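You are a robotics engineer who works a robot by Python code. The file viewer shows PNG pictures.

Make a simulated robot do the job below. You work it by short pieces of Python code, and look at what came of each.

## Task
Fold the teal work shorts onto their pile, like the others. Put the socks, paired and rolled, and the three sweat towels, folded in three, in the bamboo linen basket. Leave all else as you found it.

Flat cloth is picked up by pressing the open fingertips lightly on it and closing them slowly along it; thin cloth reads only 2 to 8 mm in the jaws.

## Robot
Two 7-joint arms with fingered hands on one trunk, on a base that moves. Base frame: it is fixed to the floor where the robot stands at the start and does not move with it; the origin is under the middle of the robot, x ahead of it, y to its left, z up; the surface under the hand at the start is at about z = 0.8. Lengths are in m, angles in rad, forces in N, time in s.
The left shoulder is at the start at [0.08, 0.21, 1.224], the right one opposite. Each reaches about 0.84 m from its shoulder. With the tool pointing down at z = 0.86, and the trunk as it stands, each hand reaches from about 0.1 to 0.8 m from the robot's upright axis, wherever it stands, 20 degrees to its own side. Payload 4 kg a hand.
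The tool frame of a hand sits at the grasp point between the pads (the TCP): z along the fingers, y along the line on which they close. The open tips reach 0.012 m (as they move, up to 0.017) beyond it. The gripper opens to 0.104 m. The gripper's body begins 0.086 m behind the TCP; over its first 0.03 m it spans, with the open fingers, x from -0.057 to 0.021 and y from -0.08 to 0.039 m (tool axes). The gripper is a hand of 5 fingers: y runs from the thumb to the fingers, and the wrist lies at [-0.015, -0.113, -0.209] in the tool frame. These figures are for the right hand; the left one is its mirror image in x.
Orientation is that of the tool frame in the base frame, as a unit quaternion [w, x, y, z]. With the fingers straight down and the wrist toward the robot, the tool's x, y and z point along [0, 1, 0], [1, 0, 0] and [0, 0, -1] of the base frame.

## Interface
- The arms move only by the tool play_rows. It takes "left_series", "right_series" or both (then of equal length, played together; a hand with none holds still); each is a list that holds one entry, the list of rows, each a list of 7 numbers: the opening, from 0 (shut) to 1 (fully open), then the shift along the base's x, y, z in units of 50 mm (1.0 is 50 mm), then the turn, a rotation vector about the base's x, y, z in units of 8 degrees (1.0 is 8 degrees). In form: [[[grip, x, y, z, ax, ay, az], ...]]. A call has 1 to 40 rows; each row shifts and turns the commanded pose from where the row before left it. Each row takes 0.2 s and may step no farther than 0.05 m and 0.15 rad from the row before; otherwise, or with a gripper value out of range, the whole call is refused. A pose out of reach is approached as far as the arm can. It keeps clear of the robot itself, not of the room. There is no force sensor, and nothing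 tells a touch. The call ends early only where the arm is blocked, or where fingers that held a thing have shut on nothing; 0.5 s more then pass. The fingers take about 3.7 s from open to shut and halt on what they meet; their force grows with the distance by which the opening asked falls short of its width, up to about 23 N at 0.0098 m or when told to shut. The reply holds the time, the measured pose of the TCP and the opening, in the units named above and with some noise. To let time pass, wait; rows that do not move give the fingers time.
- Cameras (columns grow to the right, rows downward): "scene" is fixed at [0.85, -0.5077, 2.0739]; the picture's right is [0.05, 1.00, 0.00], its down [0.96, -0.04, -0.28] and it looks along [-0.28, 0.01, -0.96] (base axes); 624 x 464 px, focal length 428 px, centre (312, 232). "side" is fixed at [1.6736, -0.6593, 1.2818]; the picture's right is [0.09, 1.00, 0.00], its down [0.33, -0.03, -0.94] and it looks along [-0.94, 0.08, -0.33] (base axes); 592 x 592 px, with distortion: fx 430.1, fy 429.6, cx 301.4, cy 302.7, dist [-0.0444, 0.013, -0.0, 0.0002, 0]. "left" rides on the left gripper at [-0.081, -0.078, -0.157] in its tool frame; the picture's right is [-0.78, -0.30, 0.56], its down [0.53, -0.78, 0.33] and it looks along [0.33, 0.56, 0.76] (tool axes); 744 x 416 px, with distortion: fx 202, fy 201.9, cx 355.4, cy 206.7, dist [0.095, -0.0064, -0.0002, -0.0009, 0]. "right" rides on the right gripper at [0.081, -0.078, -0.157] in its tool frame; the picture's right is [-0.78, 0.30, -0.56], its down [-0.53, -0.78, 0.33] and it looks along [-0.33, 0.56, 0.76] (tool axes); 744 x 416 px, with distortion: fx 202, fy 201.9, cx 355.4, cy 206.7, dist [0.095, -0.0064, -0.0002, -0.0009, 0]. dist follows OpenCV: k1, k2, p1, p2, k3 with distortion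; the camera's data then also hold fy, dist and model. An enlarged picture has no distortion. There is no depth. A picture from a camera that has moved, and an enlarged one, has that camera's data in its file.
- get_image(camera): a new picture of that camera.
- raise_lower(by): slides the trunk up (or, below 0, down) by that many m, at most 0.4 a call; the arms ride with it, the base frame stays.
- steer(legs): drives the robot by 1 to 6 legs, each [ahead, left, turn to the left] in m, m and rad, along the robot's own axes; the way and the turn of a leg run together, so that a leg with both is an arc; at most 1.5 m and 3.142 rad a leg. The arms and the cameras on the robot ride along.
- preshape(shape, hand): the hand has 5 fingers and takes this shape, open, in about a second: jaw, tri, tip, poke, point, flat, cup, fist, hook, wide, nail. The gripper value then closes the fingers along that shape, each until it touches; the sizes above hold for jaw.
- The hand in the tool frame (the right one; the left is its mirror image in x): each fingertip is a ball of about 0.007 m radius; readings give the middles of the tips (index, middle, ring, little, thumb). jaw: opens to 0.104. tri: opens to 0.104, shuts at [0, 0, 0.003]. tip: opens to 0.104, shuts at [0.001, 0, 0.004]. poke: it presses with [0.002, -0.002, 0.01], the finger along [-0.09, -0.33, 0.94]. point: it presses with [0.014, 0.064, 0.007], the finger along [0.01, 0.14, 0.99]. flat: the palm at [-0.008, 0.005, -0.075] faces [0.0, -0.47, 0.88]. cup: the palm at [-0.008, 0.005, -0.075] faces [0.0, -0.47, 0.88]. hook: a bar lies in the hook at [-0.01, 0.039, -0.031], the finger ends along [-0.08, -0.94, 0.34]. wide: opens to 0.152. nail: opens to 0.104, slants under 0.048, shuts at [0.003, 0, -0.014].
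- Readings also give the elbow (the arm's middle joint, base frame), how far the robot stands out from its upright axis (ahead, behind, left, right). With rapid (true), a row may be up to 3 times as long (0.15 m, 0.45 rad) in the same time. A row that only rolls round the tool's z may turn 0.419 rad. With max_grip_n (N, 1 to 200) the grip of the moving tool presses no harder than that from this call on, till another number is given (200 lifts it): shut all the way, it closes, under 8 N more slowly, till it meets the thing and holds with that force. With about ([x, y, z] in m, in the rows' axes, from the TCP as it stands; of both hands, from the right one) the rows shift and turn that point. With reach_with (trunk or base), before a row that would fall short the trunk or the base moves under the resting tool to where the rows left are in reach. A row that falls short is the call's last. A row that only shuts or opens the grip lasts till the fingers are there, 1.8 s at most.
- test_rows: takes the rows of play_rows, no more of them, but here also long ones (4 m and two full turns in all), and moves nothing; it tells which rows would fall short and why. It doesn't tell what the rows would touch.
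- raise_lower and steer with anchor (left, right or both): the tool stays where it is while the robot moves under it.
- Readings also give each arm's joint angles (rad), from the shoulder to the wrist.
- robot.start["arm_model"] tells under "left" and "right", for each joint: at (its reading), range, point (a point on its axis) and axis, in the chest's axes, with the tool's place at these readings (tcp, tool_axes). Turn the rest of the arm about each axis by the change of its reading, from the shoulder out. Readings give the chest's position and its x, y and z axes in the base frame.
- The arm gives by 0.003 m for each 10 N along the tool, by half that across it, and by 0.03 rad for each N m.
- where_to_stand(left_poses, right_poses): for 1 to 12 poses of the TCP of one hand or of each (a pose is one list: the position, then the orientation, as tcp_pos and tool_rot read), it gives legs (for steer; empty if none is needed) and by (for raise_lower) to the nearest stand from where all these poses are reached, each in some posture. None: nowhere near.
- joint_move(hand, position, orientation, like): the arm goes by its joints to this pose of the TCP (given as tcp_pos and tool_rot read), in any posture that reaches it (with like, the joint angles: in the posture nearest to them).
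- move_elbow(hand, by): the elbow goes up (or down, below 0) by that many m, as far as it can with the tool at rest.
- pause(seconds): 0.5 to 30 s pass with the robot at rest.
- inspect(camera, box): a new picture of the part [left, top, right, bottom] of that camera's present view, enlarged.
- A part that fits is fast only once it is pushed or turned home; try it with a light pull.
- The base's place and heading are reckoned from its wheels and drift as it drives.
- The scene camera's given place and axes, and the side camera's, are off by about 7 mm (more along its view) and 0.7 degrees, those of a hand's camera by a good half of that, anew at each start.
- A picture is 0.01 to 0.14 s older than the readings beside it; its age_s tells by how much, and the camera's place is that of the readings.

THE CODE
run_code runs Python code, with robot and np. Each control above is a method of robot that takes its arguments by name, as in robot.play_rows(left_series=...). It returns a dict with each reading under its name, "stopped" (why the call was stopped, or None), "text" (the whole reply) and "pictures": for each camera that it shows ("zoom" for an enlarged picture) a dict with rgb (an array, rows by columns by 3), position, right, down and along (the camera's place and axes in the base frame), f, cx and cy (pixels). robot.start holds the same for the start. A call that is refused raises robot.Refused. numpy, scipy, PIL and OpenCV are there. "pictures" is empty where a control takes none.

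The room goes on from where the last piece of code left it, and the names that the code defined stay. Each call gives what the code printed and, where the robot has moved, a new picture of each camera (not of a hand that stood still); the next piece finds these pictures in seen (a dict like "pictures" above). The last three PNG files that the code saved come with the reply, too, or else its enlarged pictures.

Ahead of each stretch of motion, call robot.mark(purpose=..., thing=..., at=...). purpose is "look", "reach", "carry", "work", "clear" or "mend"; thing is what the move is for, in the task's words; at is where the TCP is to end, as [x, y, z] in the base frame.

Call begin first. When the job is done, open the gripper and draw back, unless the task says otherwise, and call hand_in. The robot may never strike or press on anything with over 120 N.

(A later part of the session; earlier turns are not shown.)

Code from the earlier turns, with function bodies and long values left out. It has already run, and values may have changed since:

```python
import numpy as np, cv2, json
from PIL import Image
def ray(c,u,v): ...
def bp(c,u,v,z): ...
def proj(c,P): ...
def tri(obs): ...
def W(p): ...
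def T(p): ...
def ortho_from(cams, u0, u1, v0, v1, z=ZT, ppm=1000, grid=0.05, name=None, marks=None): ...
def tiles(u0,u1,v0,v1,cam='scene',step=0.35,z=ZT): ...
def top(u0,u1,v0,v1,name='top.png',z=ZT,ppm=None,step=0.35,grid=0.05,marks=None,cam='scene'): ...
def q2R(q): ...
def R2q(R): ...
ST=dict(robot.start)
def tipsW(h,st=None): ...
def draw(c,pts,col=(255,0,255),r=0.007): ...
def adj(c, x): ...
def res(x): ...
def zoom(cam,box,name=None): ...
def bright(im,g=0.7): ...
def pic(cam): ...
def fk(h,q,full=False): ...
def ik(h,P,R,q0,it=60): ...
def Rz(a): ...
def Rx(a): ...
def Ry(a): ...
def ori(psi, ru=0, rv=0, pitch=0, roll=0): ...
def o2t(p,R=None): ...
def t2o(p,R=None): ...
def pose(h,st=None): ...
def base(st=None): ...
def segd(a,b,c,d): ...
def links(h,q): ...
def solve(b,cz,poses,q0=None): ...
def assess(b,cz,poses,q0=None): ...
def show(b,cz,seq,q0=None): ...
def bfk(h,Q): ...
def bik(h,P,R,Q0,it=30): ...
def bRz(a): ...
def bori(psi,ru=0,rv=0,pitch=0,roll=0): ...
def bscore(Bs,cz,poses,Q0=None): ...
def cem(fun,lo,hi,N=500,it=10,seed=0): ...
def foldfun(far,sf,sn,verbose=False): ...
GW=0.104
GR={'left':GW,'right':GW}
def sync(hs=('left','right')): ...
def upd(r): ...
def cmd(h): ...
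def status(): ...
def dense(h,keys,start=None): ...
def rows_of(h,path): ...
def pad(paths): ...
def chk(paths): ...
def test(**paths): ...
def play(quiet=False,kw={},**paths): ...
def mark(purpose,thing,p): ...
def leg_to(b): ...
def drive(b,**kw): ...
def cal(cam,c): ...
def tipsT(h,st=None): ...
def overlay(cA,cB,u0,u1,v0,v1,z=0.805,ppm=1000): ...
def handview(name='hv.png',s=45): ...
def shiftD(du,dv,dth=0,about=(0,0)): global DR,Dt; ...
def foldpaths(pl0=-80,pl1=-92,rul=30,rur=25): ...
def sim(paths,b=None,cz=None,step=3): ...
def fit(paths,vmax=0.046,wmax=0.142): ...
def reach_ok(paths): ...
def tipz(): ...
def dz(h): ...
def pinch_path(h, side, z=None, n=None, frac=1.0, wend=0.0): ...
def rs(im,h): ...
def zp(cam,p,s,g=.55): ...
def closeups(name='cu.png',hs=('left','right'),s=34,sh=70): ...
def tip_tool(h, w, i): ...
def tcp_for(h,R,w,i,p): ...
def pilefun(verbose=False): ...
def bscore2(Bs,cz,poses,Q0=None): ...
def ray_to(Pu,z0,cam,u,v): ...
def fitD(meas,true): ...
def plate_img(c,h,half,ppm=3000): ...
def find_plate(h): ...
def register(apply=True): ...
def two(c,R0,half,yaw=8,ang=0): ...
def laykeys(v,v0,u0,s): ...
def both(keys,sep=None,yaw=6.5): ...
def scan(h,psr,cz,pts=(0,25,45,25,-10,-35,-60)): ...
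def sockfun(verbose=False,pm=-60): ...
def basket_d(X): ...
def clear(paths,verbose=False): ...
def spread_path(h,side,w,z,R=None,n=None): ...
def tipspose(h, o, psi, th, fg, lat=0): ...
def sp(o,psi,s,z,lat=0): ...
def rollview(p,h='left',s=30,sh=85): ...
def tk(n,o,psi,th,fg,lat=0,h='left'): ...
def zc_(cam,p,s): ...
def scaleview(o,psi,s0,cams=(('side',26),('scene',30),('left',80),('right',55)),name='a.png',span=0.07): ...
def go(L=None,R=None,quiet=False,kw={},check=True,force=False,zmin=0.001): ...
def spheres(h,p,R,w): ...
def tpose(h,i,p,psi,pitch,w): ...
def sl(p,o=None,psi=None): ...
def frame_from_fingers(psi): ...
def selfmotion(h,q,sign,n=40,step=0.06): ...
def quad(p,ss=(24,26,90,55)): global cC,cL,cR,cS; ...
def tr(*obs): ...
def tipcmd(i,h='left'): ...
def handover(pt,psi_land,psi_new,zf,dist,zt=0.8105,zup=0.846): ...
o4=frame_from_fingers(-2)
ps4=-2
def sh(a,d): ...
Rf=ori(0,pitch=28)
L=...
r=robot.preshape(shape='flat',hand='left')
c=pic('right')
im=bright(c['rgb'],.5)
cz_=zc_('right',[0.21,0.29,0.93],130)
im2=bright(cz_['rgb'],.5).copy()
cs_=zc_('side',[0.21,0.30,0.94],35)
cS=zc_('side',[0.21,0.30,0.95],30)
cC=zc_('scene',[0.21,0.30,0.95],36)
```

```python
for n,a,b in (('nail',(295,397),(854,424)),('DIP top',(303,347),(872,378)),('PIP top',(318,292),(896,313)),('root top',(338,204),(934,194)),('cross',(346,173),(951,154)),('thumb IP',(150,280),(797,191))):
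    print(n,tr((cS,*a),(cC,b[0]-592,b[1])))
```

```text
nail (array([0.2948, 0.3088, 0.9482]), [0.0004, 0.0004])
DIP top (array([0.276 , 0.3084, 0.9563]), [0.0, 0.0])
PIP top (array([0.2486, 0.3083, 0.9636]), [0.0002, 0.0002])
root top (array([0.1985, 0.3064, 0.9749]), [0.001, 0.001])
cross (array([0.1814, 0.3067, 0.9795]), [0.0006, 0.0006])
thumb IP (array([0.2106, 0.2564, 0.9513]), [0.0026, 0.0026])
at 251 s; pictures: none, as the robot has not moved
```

```python
sync(('left',));Rf=ori(-2,pitch=32)
L=[(3,[0.205,0.302,0.79],Rf,GW),(2,[0.209,0.302,0.767],Rf,None),(6,[0.30,0.304,0.767],Rf,None)]
P=fit({'left':dense('left',L+[(6,[0.42,0.306,0.767],Rf,None)])});G,Z,B=clear(P);print(G.round(3))
S,rr=spheres('left',*P['left'][-1]);print((S[-8:,2]-rr[-8:]).round(3))
assert G.min()>0.008
mark('work','socks',[0.40,0.306,0.767])
r=go(L=L,force=True)
print(tipsT('left').round(4))
scaleview(o4,ps4,0.02,name='sv.png',cams=(('side',32),('scene',40),('left',90),('right',75)))
```

```text
[0.121 0.126 0.133 0.137 0.139 0.138 0.137 0.135 0.132 0.124 0.109 0.096 0.083 0.071 0.061 0.055 0.053]
[0.826 0.826 0.813 0.813 0.828 0.829 0.835 0.849]
left p [0.3016 0.3036 0.7666] err mm [ 1.6 -0.4 -0.4] ang 0.3 w 0.096 q [-0.173, 0.178, -0.593, 1.058, -1.398, -0.37, 1.649]
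right p [0.2506 0.1205 0.8746] err mm [ 0.6  0.5 -0.4] ang 0.3 w 0.0315 q [1.58, 0.449, -1.574, 1.826, 0.806, -1.248, -0.579]
base [-0.219  0.209 16.585] cz 1.2699 t 254.3 stopped None
[[0.3685 0.2898 0.8389]
 [0.3811 0.3118 0.8402]
 [0.3739 0.3342 0.8397]
 [0.3472 0.3564 0.8322]
 [0.3234 0.2617 0.8374]]
at 255 s; pictures: scene, left, side, sv.png
```

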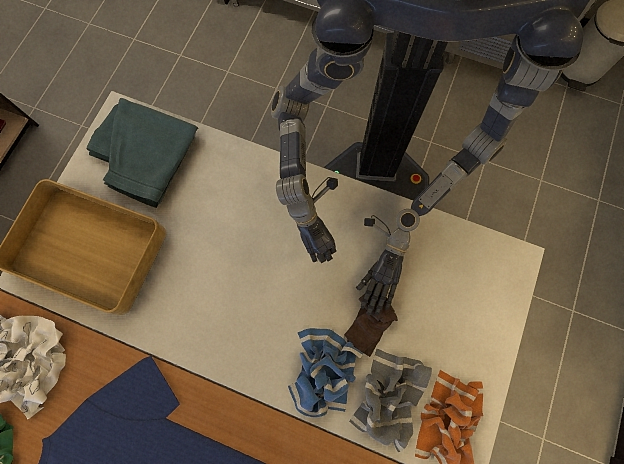

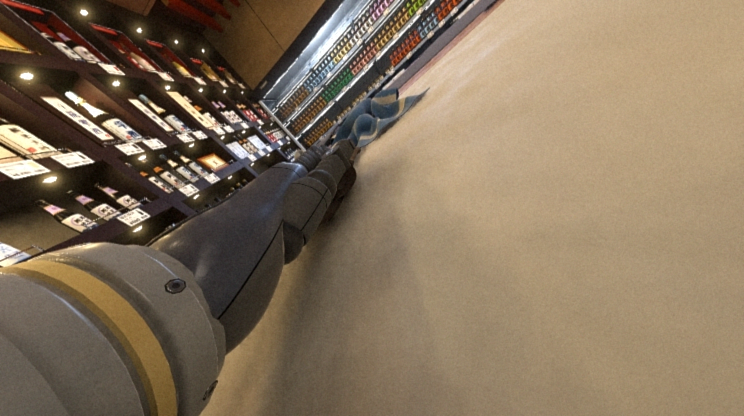

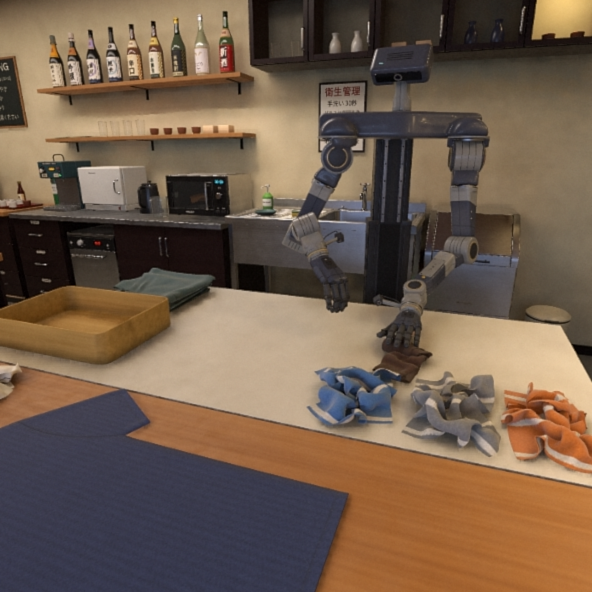

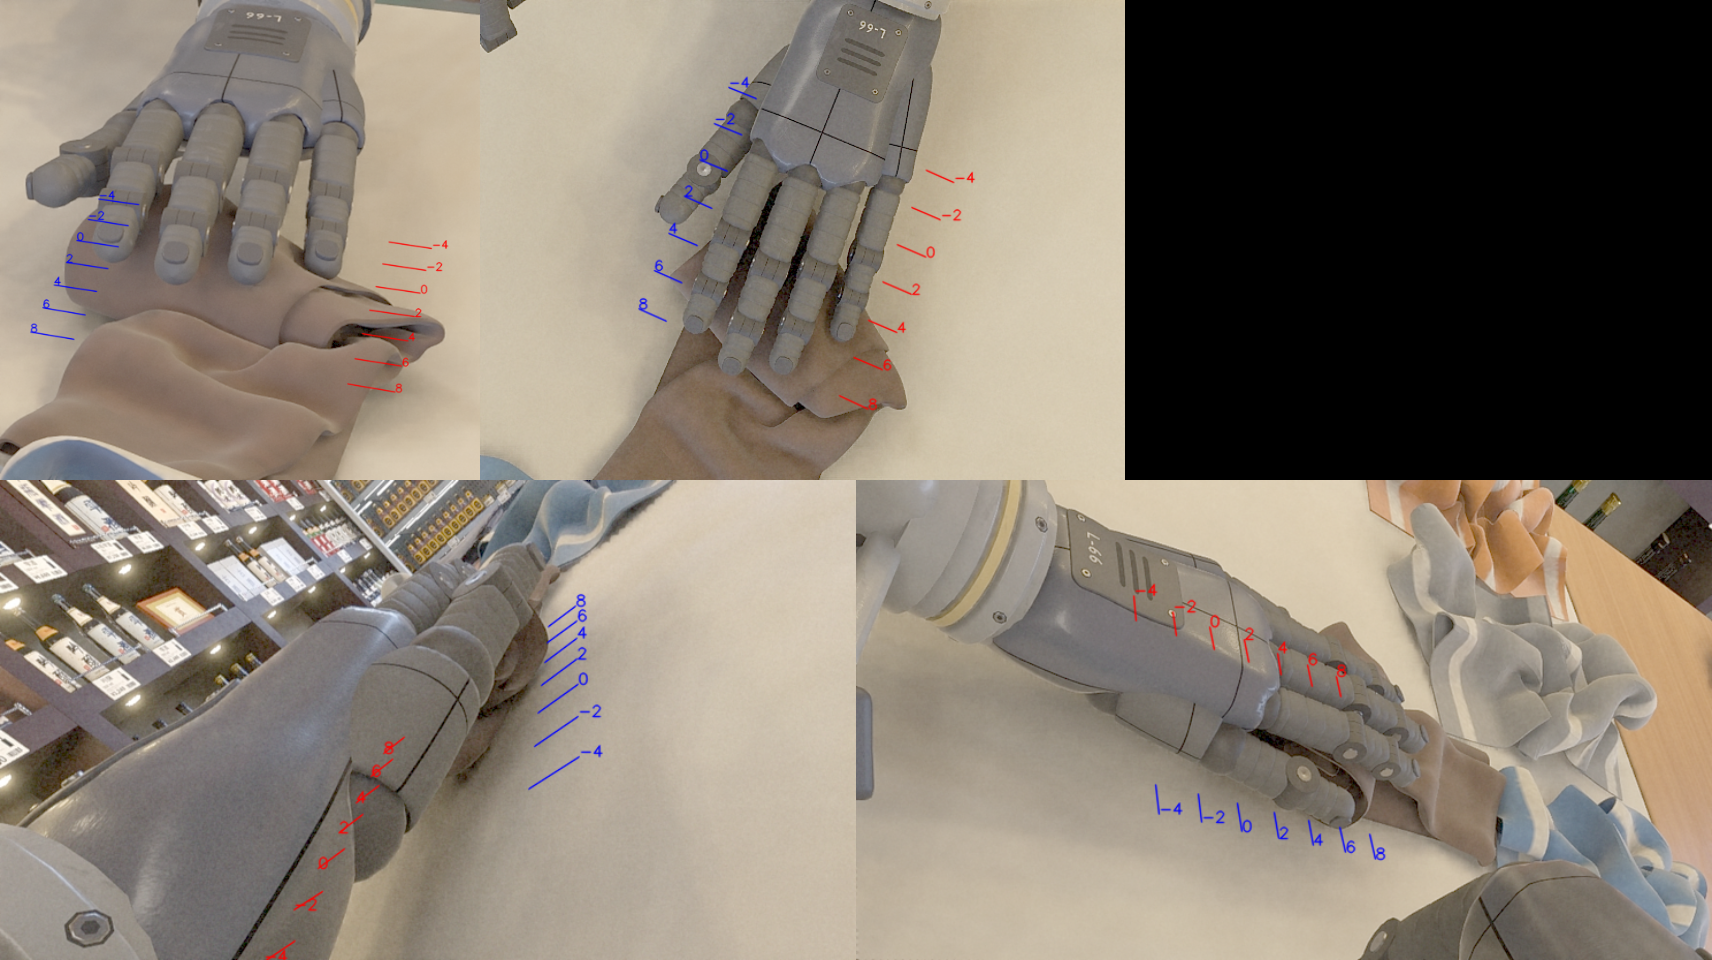

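```python
top(0.25,0.6,0.16,0.46,'t.png',ppm=2400,grid=0.02,z=0.81)
Image.fromarray(np.hstack([rs(zp('side',[0.44,0.31,0.82],36),560),rs(zp('right',[0.43,0.30,0.82],45,.5),560)])).save('a.png')
```

```text
at 255 s; pictures: t.png, a.png
```

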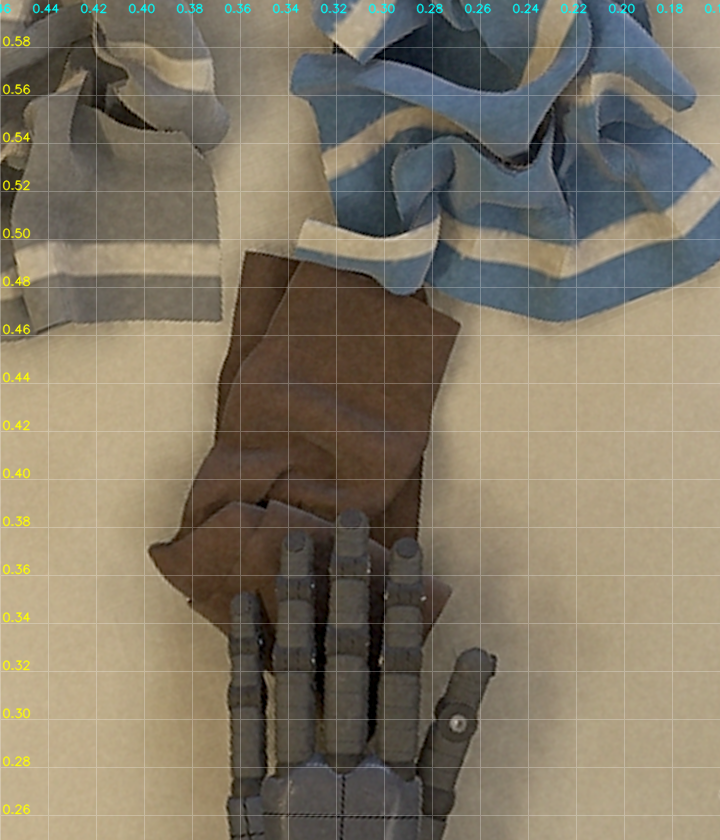

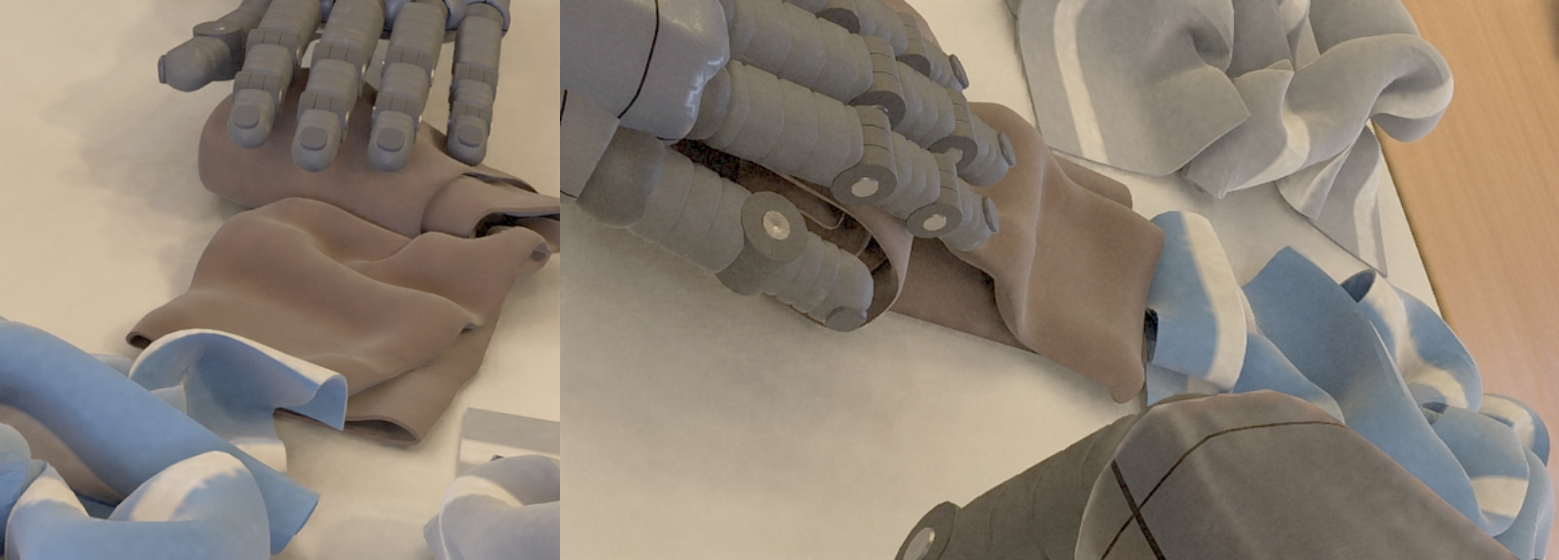

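```python
mark('mend','socks',[0.17,0.28,0.767])
L=[(7,[0.175,0.275,0.7665],ori(10,pitch=32),None)]
P=fit({'left':dense('left',L)});G,Z,B=clear(P);print(G.round(3));assert G.min()>0.008
r=go(L=L,force=True)
print(tipsT('left').round(4))
top(0.15,0.55,0.14,0.44,'t.png',ppm=2300,grid=0.02,z=0.81)
Image.fromarray(np.hstack([rs(zp('side',[0.31,0.30,0.82],36),560),rs(zp('right',[0.30,0.30,0.82],80,.5),560)])).save('a.png')
```

```text
[0.117 0.124 0.123 0.124 0.125 0.127 0.13 ]
left p [0.1766 0.275  0.7661] err mm [ 1.6  0.  -0.4] ang 0.2 w 0.096 q [-0.304, -0.089, -0.705, 1.269, -1.466, -0.852, 1.756]
right p [0.2504 0.1205 0.8747] err mm [ 0.4  0.5 -0.3] ang 0.3 w 0.0315 q [1.576, 0.45, -1.573, 1.824, 0.808, -1.248, -0.579]
base [-0.219  0.209 16.585] cz 1.2699 t 256.4 stopped None
[[0.245  0.2755 0.8383]
 [0.2527 0.2997 0.8396]
 [0.241  0.32   0.8392]
 [0.2101 0.3362 0.8316]
 [0.2067 0.2386 0.8368]]
at 256 s; pictures: scene, left, side, t.png, a.png
```

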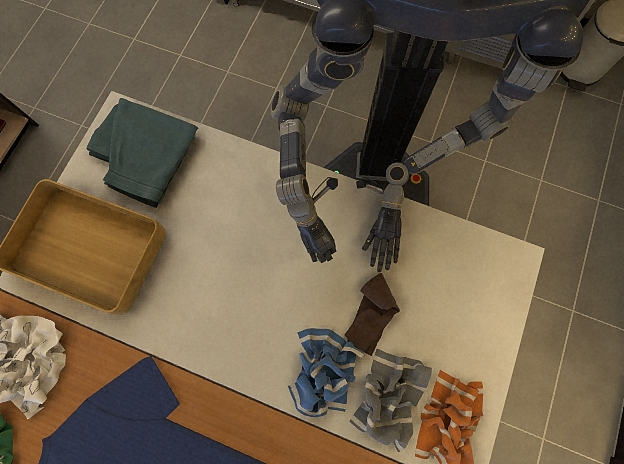

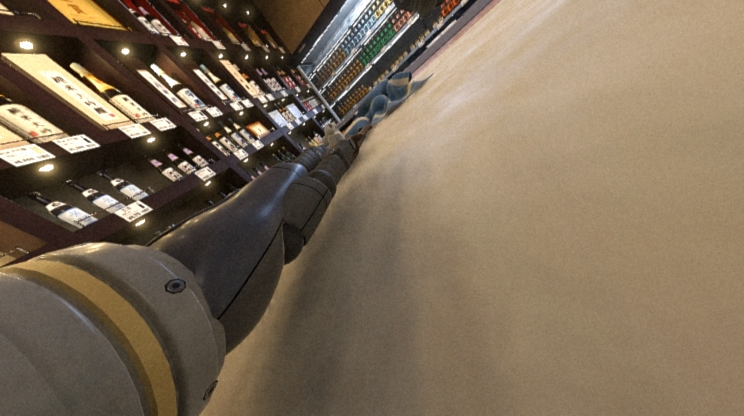

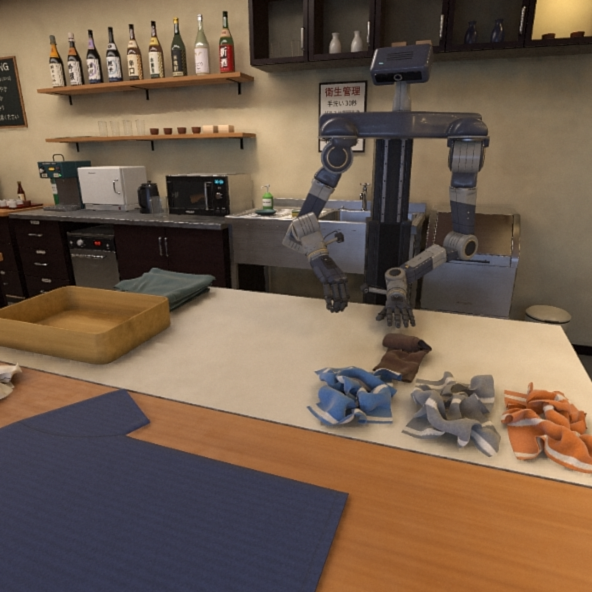

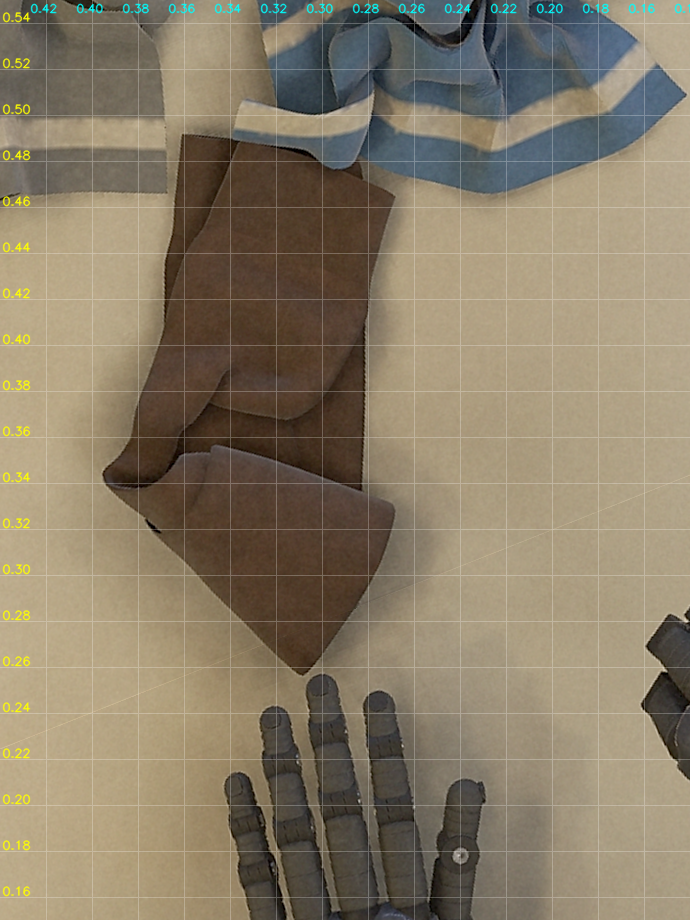

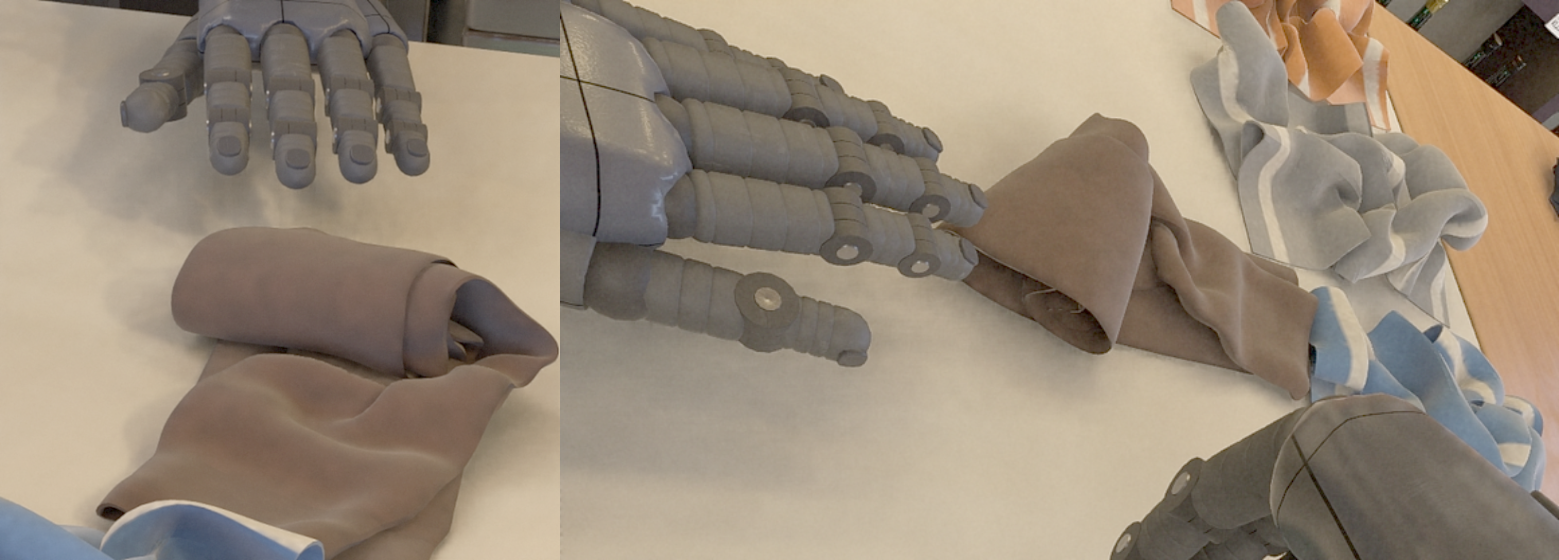

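```python
for ps in(-10,-20,-30):
  for u in (0.43,0.44):
    R=ori(ps,pitch=0.8);print(ps,u,assess(base(),ST['chest position'][2],{'left':(np.array([u,0.32,0.8135]),R)})[0])
L=[(4,[0.25,0.29,0.87],ori(0,pitch=25),GW),(5,[0.42,0.32,0.85],ori(-15,pitch=5),0.05),(2,[0.44,0.32,0.8135],ori(-15,pitch=0.8),0.05)]
print(reach_ok(fit({'left':dense('left',L)})))
```

```text
-10 0.43 {'left': {'e': np.float64(0.0), 'm': np.float64(0.32), 'j': 3, 'el': np.float64(0.35), 'ez': np.float64(1.09)}}
-10 0.44 {'left': {'e': np.float64(0.0), 'm': np.float64(0.17), 'j': 3, 'el': np.float64(0.21), 'ez': np.float64(1.11)}}
-20 0.43 {'left': {'e': np.float64(0.0), 'm': np.float64(0.25), 'j': 3, 'el': np.float64(0.28), 'ez': np.float64(1.1)}}
-20 0.44 {'left': {'e': np.float64(0.001), 'm': np.float64(0.08), 'j': 3, 'el': np.float64(0.11), 'ez': np.float64(1.12)}}
-30 0.43 {'left': {'e': np.float64(0.001), 'm': np.float64(0.09), 'j': 3, 'el': np.float64(0.13), 'ez': np.float64(1.12)}}
-30 0.44 {'left': {'e': np.float64(0.059), 'm': np.float64(0.02), 'j': 3, 'el': np.float64(0.05), 'ez': np.float64(1.14)}}
True
at 256 s; pictures: scene, side
```

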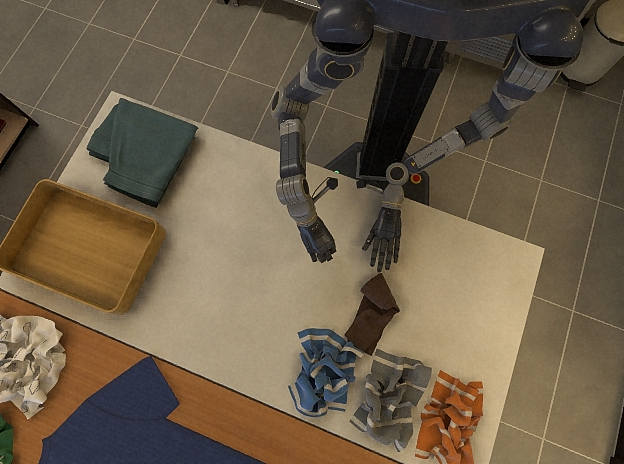

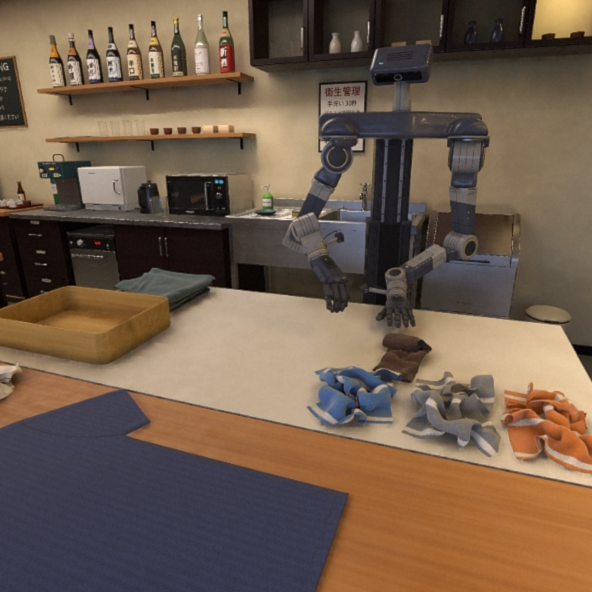

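```python
mark('reach','socks',[0.435,0.314,0.814])
r=go(L=[(2,[0.20,0.285,0.82],ori(6,pitch=26),GW),(4,[0.37,0.31,0.875],ori(-6,pitch=10),GW)],force=True,quiet=True)
r=robot.preshape(shape='jaw',hand='left');upd(r);GR['left']=GW
Rp=ori(-8,pitch=0.3)
r=go(L=[(5,[0.425,0.315,0.86],ori(-8,pitch=3),0.062),(3,[0.434,0.314,0.828],Rp,0.052),(2,[0.434,0.314,0.8138],Rp,0.052)],zmin=-0.002)
print(tipsT('left').round(4));closeups(hs=('left',))
```

```text
left p [0.4373 0.3128 0.8156] err mm [ 3.3 -1.2  1.8] ang 0.6 w 0.0508 q [-0.367, 0.997, -0.518, 0.321, 0.342, -0.625, 0.171]
right p [0.2504 0.1203 0.8747] err mm [ 0.4  0.3 -0.3] ang 0.3 w 0.0315 q [1.583, 0.449, -1.578, 1.827, 0.806, -1.25, -0.579]
base [-0.219  0.209 16.585] cz 1.2697 t 261.7 stopped None
[[0.4686 0.302  0.8121]
 [0.4714 0.3194 0.8121]
 [0.474  0.3367 0.8155]
 [0.4789 0.3496 0.8283]
 [0.4044 0.3175 0.8129]]
at 262 s; pictures: scene, left, side, cu.png
```

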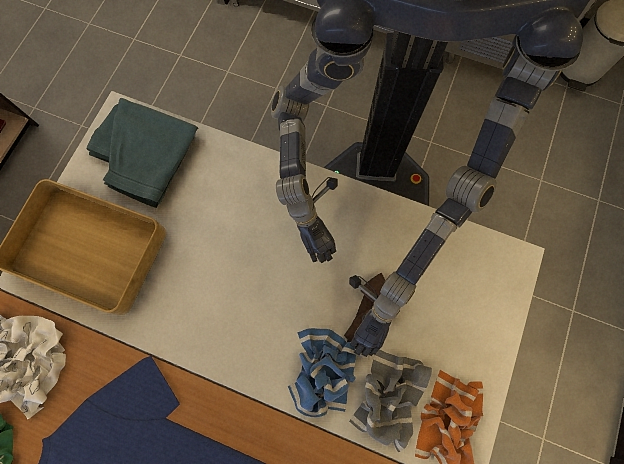

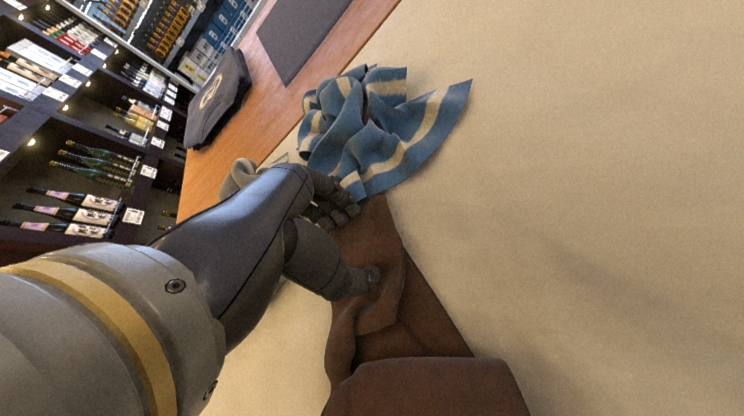

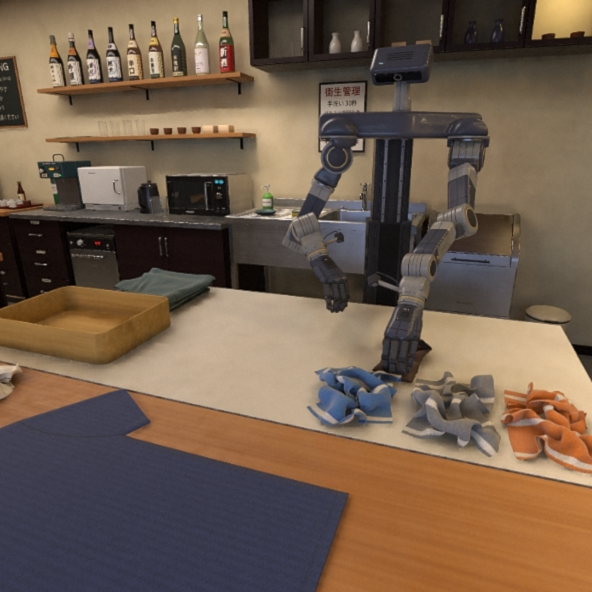

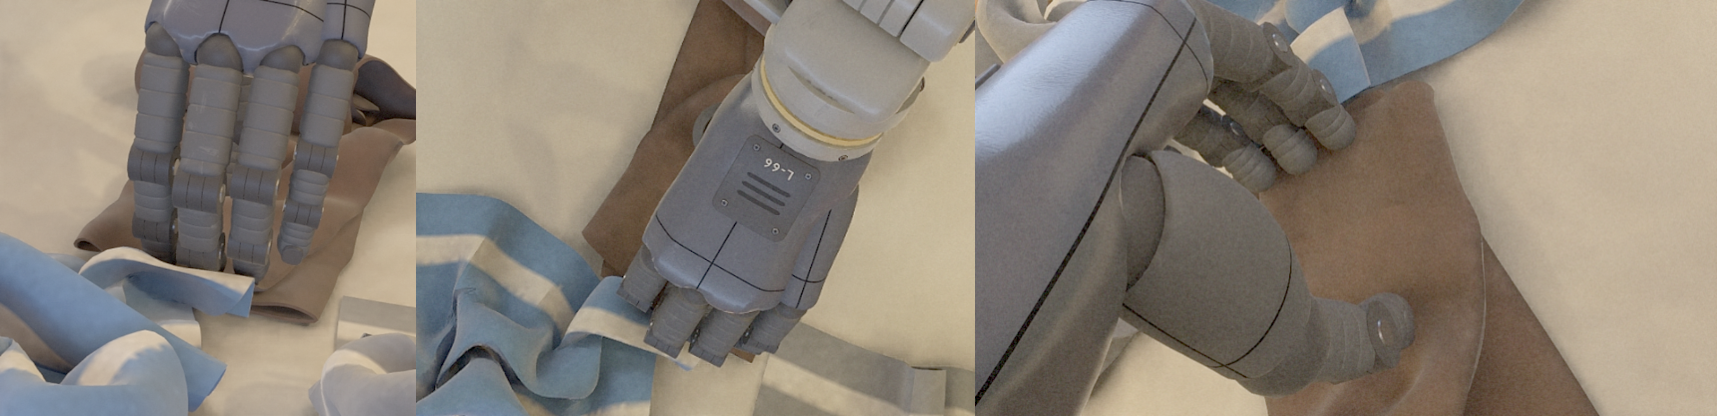

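```python
mark('work','socks',[0.39,0.32,0.85])
pp=pinch_path('left',-1)
play(left=pp,kw=dict(max_grip_n=10))
r=go(L=[(3,cmd('left')[0]+[-0.015,0.003,0.03],ori(-10,pitch=12),0)],zmin=-0.002)
scaleview(o4,ps4,0.09,name='sv.png',cams=(('side',32),('scene',40),('left',110),('right',60)))
```

```text
left p [0.4143 0.3165 0.8152] err mm [ 3.1 -0.7  1.4] ang 0.5 w 0.0136 q [-0.295, 0.871, -0.541, 0.567, 0.274, -0.726, 0.229]
right p [0.2505 0.1204 0.8747] err mm [ 0.5  0.4 -0.3] ang 0.3 w 0.0315 q [1.581, 0.449, -1.576, 1.827, 0.806, -1.25, -0.579]
base [-0.219  0.209 16.585] cz 1.2697 t 265.0 stopped None
left p [0.3981 0.3199 0.8432] err mm [ 1.9 -0.3 -0.6] ang 0.2 w 0.0132 q [-0.162, 0.651, -0.567, 0.948, 0.152, -0.677, 0.243]
right p [0.2508 0.1205 0.8746] err mm [ 0.8  0.5 -0.4] ang 0.3 w 0.0315 q [1.581, 0.449, -1.576, 1.827, 0.806, -1.25, -0.579]
base [-0.219  0.209 16.585] cz 1.2697 t 266.2 stopped None
at 266 s; pictures: scene, left, side, sv.png
```

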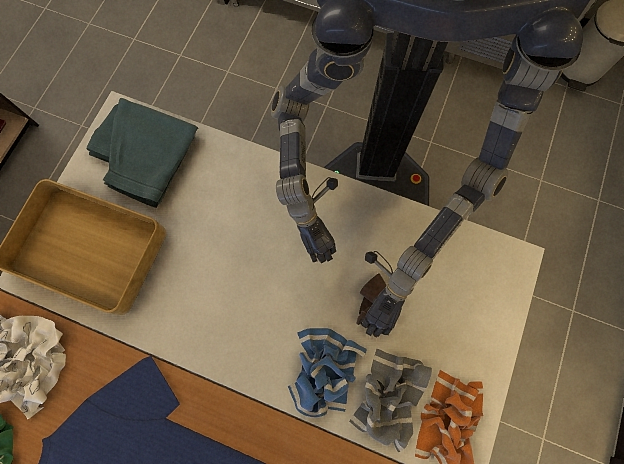

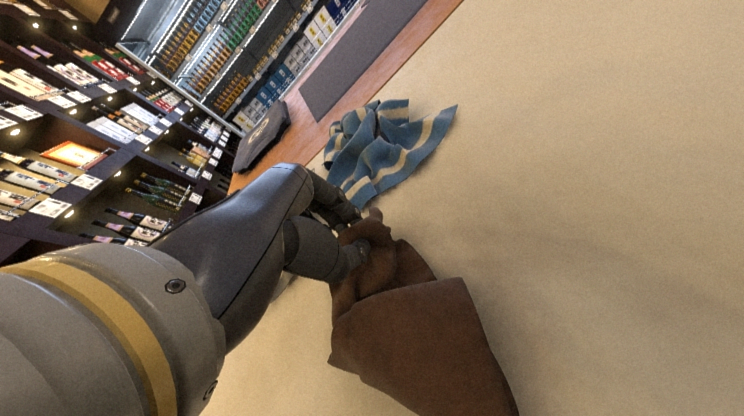

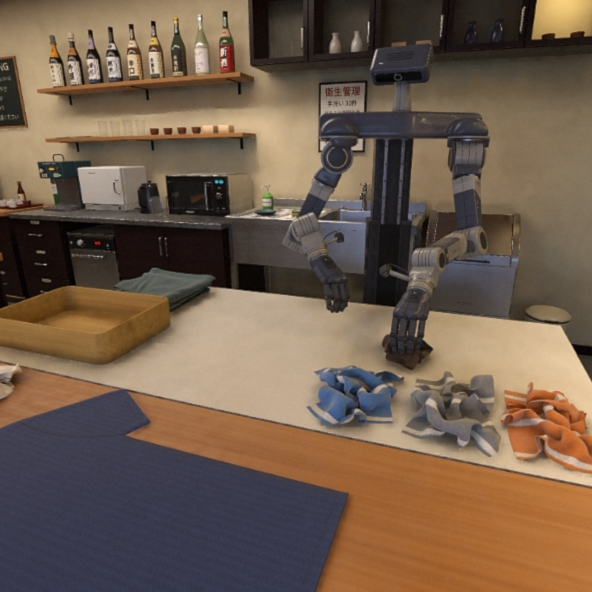

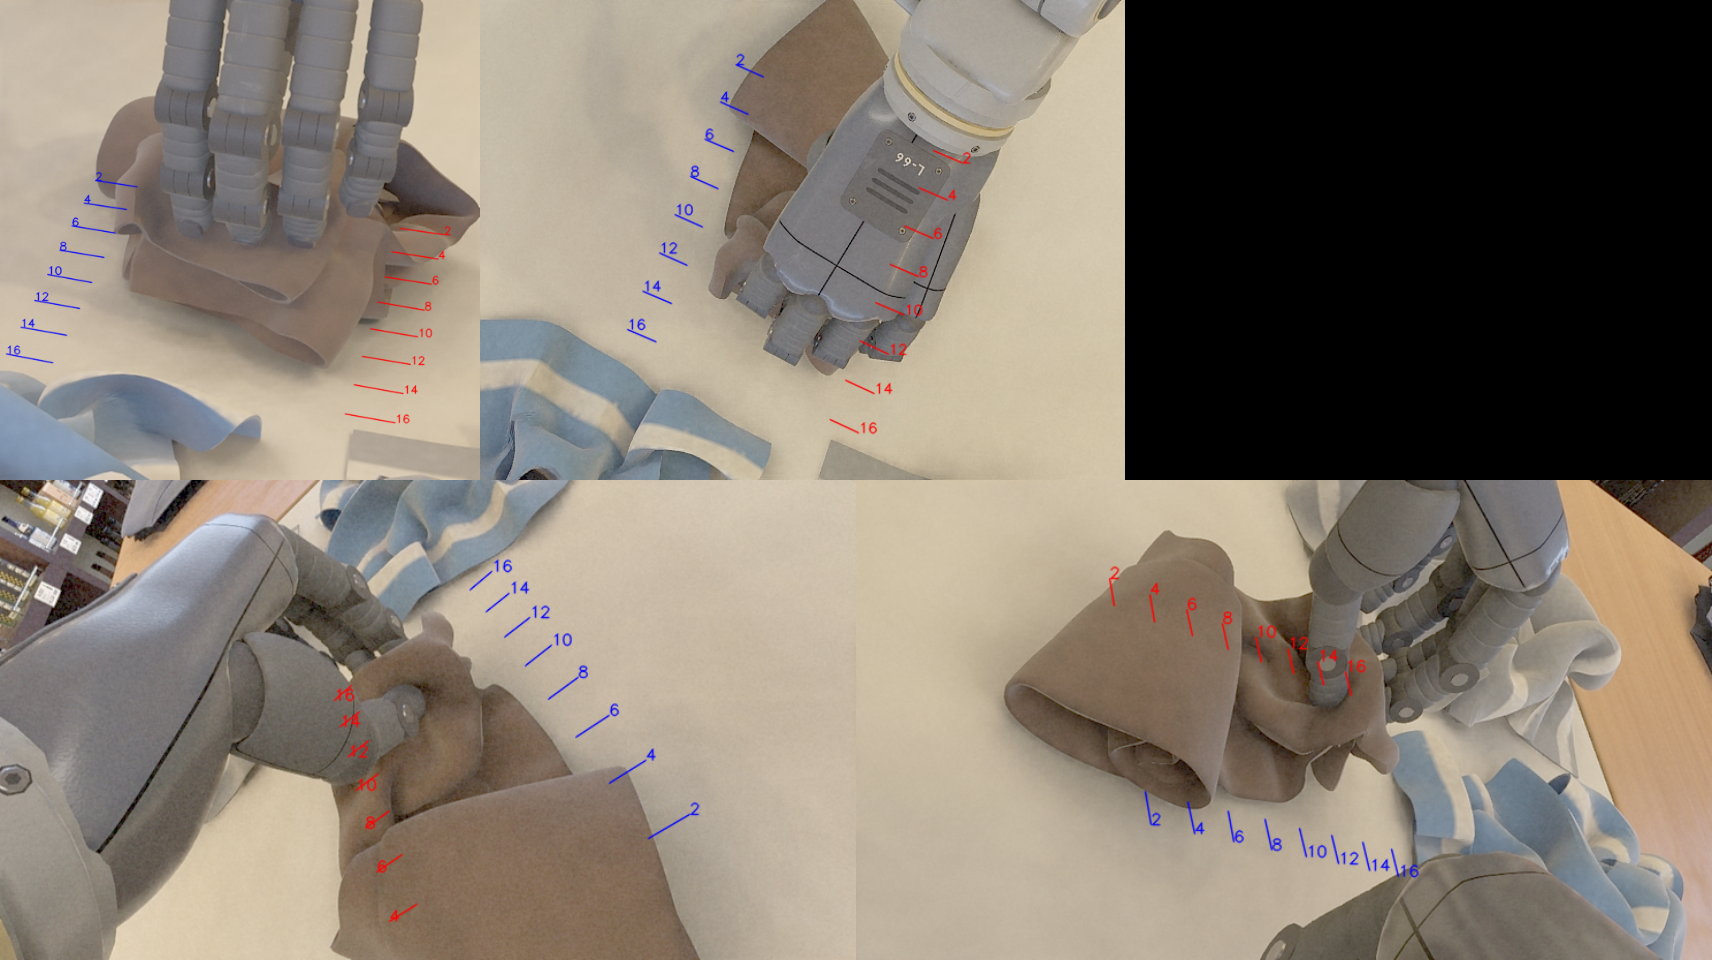

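```python
L=[(3,[0.362,0.326,0.868],ori(-16,pitch=24),0),(3,[0.322,0.338,0.868],ori(-22,pitch=36),0),(2,[0.296,0.348,0.858],ori(-24,pitch=42),0)]
mark('work','socks',L[-1][1])
r=go(L=L,zmin=-0.002)
scaleview(o4,ps4,0.02,name='sv.png',cams=(('side',32),('scene',40),('left',110),('right',60)))
```

```text
left p [0.2976 0.3475 0.8579] err mm [ 1.6 -0.5 -0.1] ang 0.1 w 0.0129 q [0.834, 0.175, -1.246, 1.332, 1.674, -0.321, -1.564]
right p [0.2502 0.1203 0.8748] err mm [ 0.2  0.3 -0.2] ang 0.3 w 0.0315 q [1.578, 0.45, -1.573, 1.826, 0.808, -1.25, -0.578]
base [-0.219  0.209 16.585] cz 1.2694 t 268.2 stopped None
at 269 s; pictures: scene, left, side, sv.png
```

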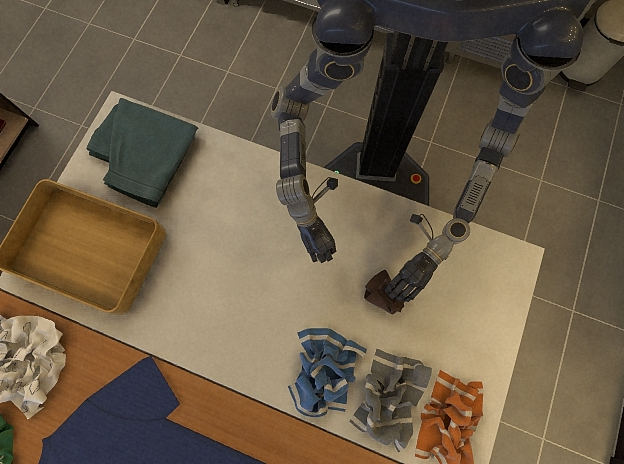

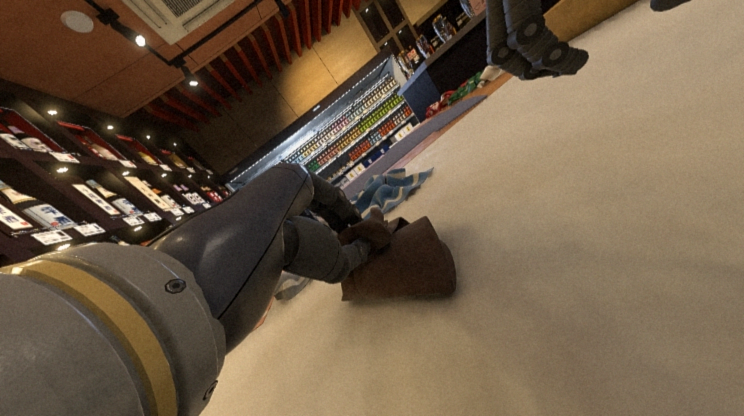

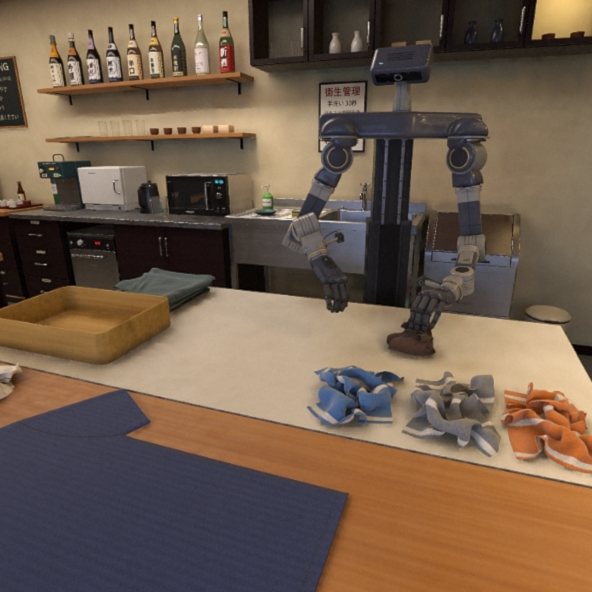

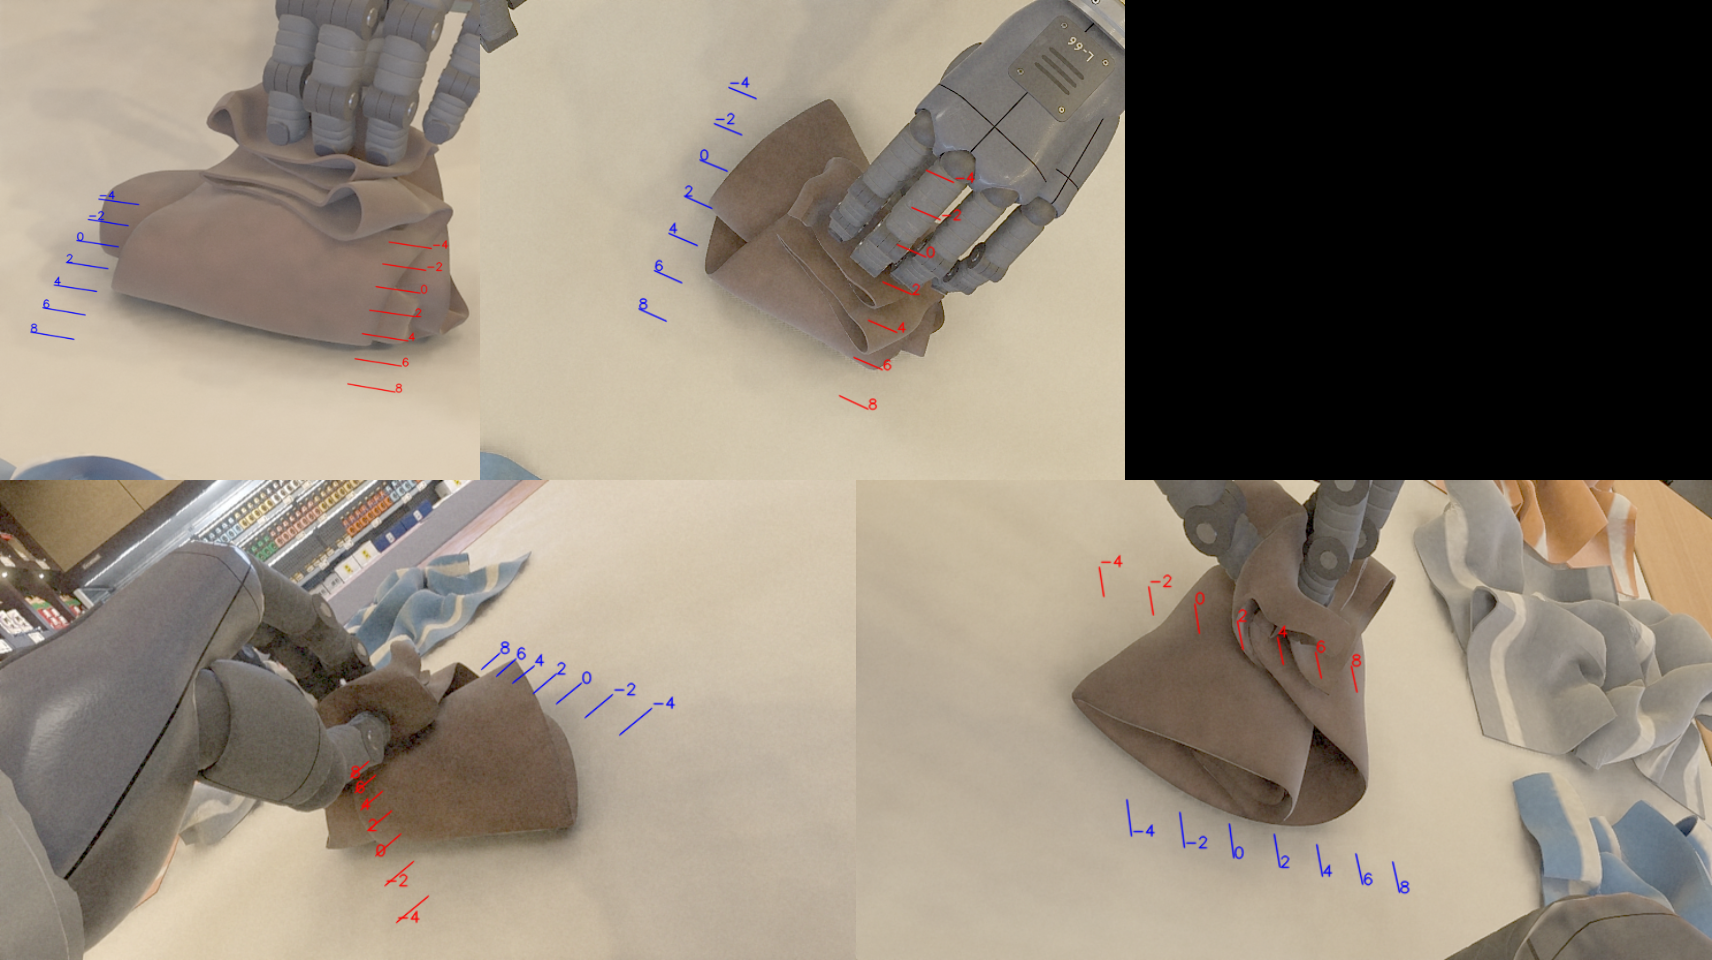

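```python
Rr=ori(-20,pitch=42)
L=[(2,[0.286,0.338,0.854],Rr,0),(5,[0.282,0.339,0.860],ori(-20,pitch=38),0.036),(4,[0.215,0.36,0.868],ori(-20,pitch=30),0.045)]
mark('clear','socks',L[-1][1])
r=go(L=L,zmin=-0.002)
scaleview(o4,ps4,0.0,name='sv.png',cams=(('side',32),('scene',40),('left',110),('right',60)))
```

```text
left p [0.2164 0.36   0.8682] err mm [ 1.4 -0.   0.2] ang 0.4 w 0.0442 q [0.951, -0.323, -0.904, 1.717, 0.791, -0.754, -1.203]
right p [0.2503 0.1206 0.8747] err mm [ 0.3  0.6 -0.3] ang 0.3 w 0.0315 q [1.574, 0.45, -1.573, 1.826, 0.808, -1.248, -0.578]
base [-0.219  0.209 16.47 ] cz 1.2694 t 271.2 stopped None
at 271 s; pictures: scene, left, side, sv.png
```

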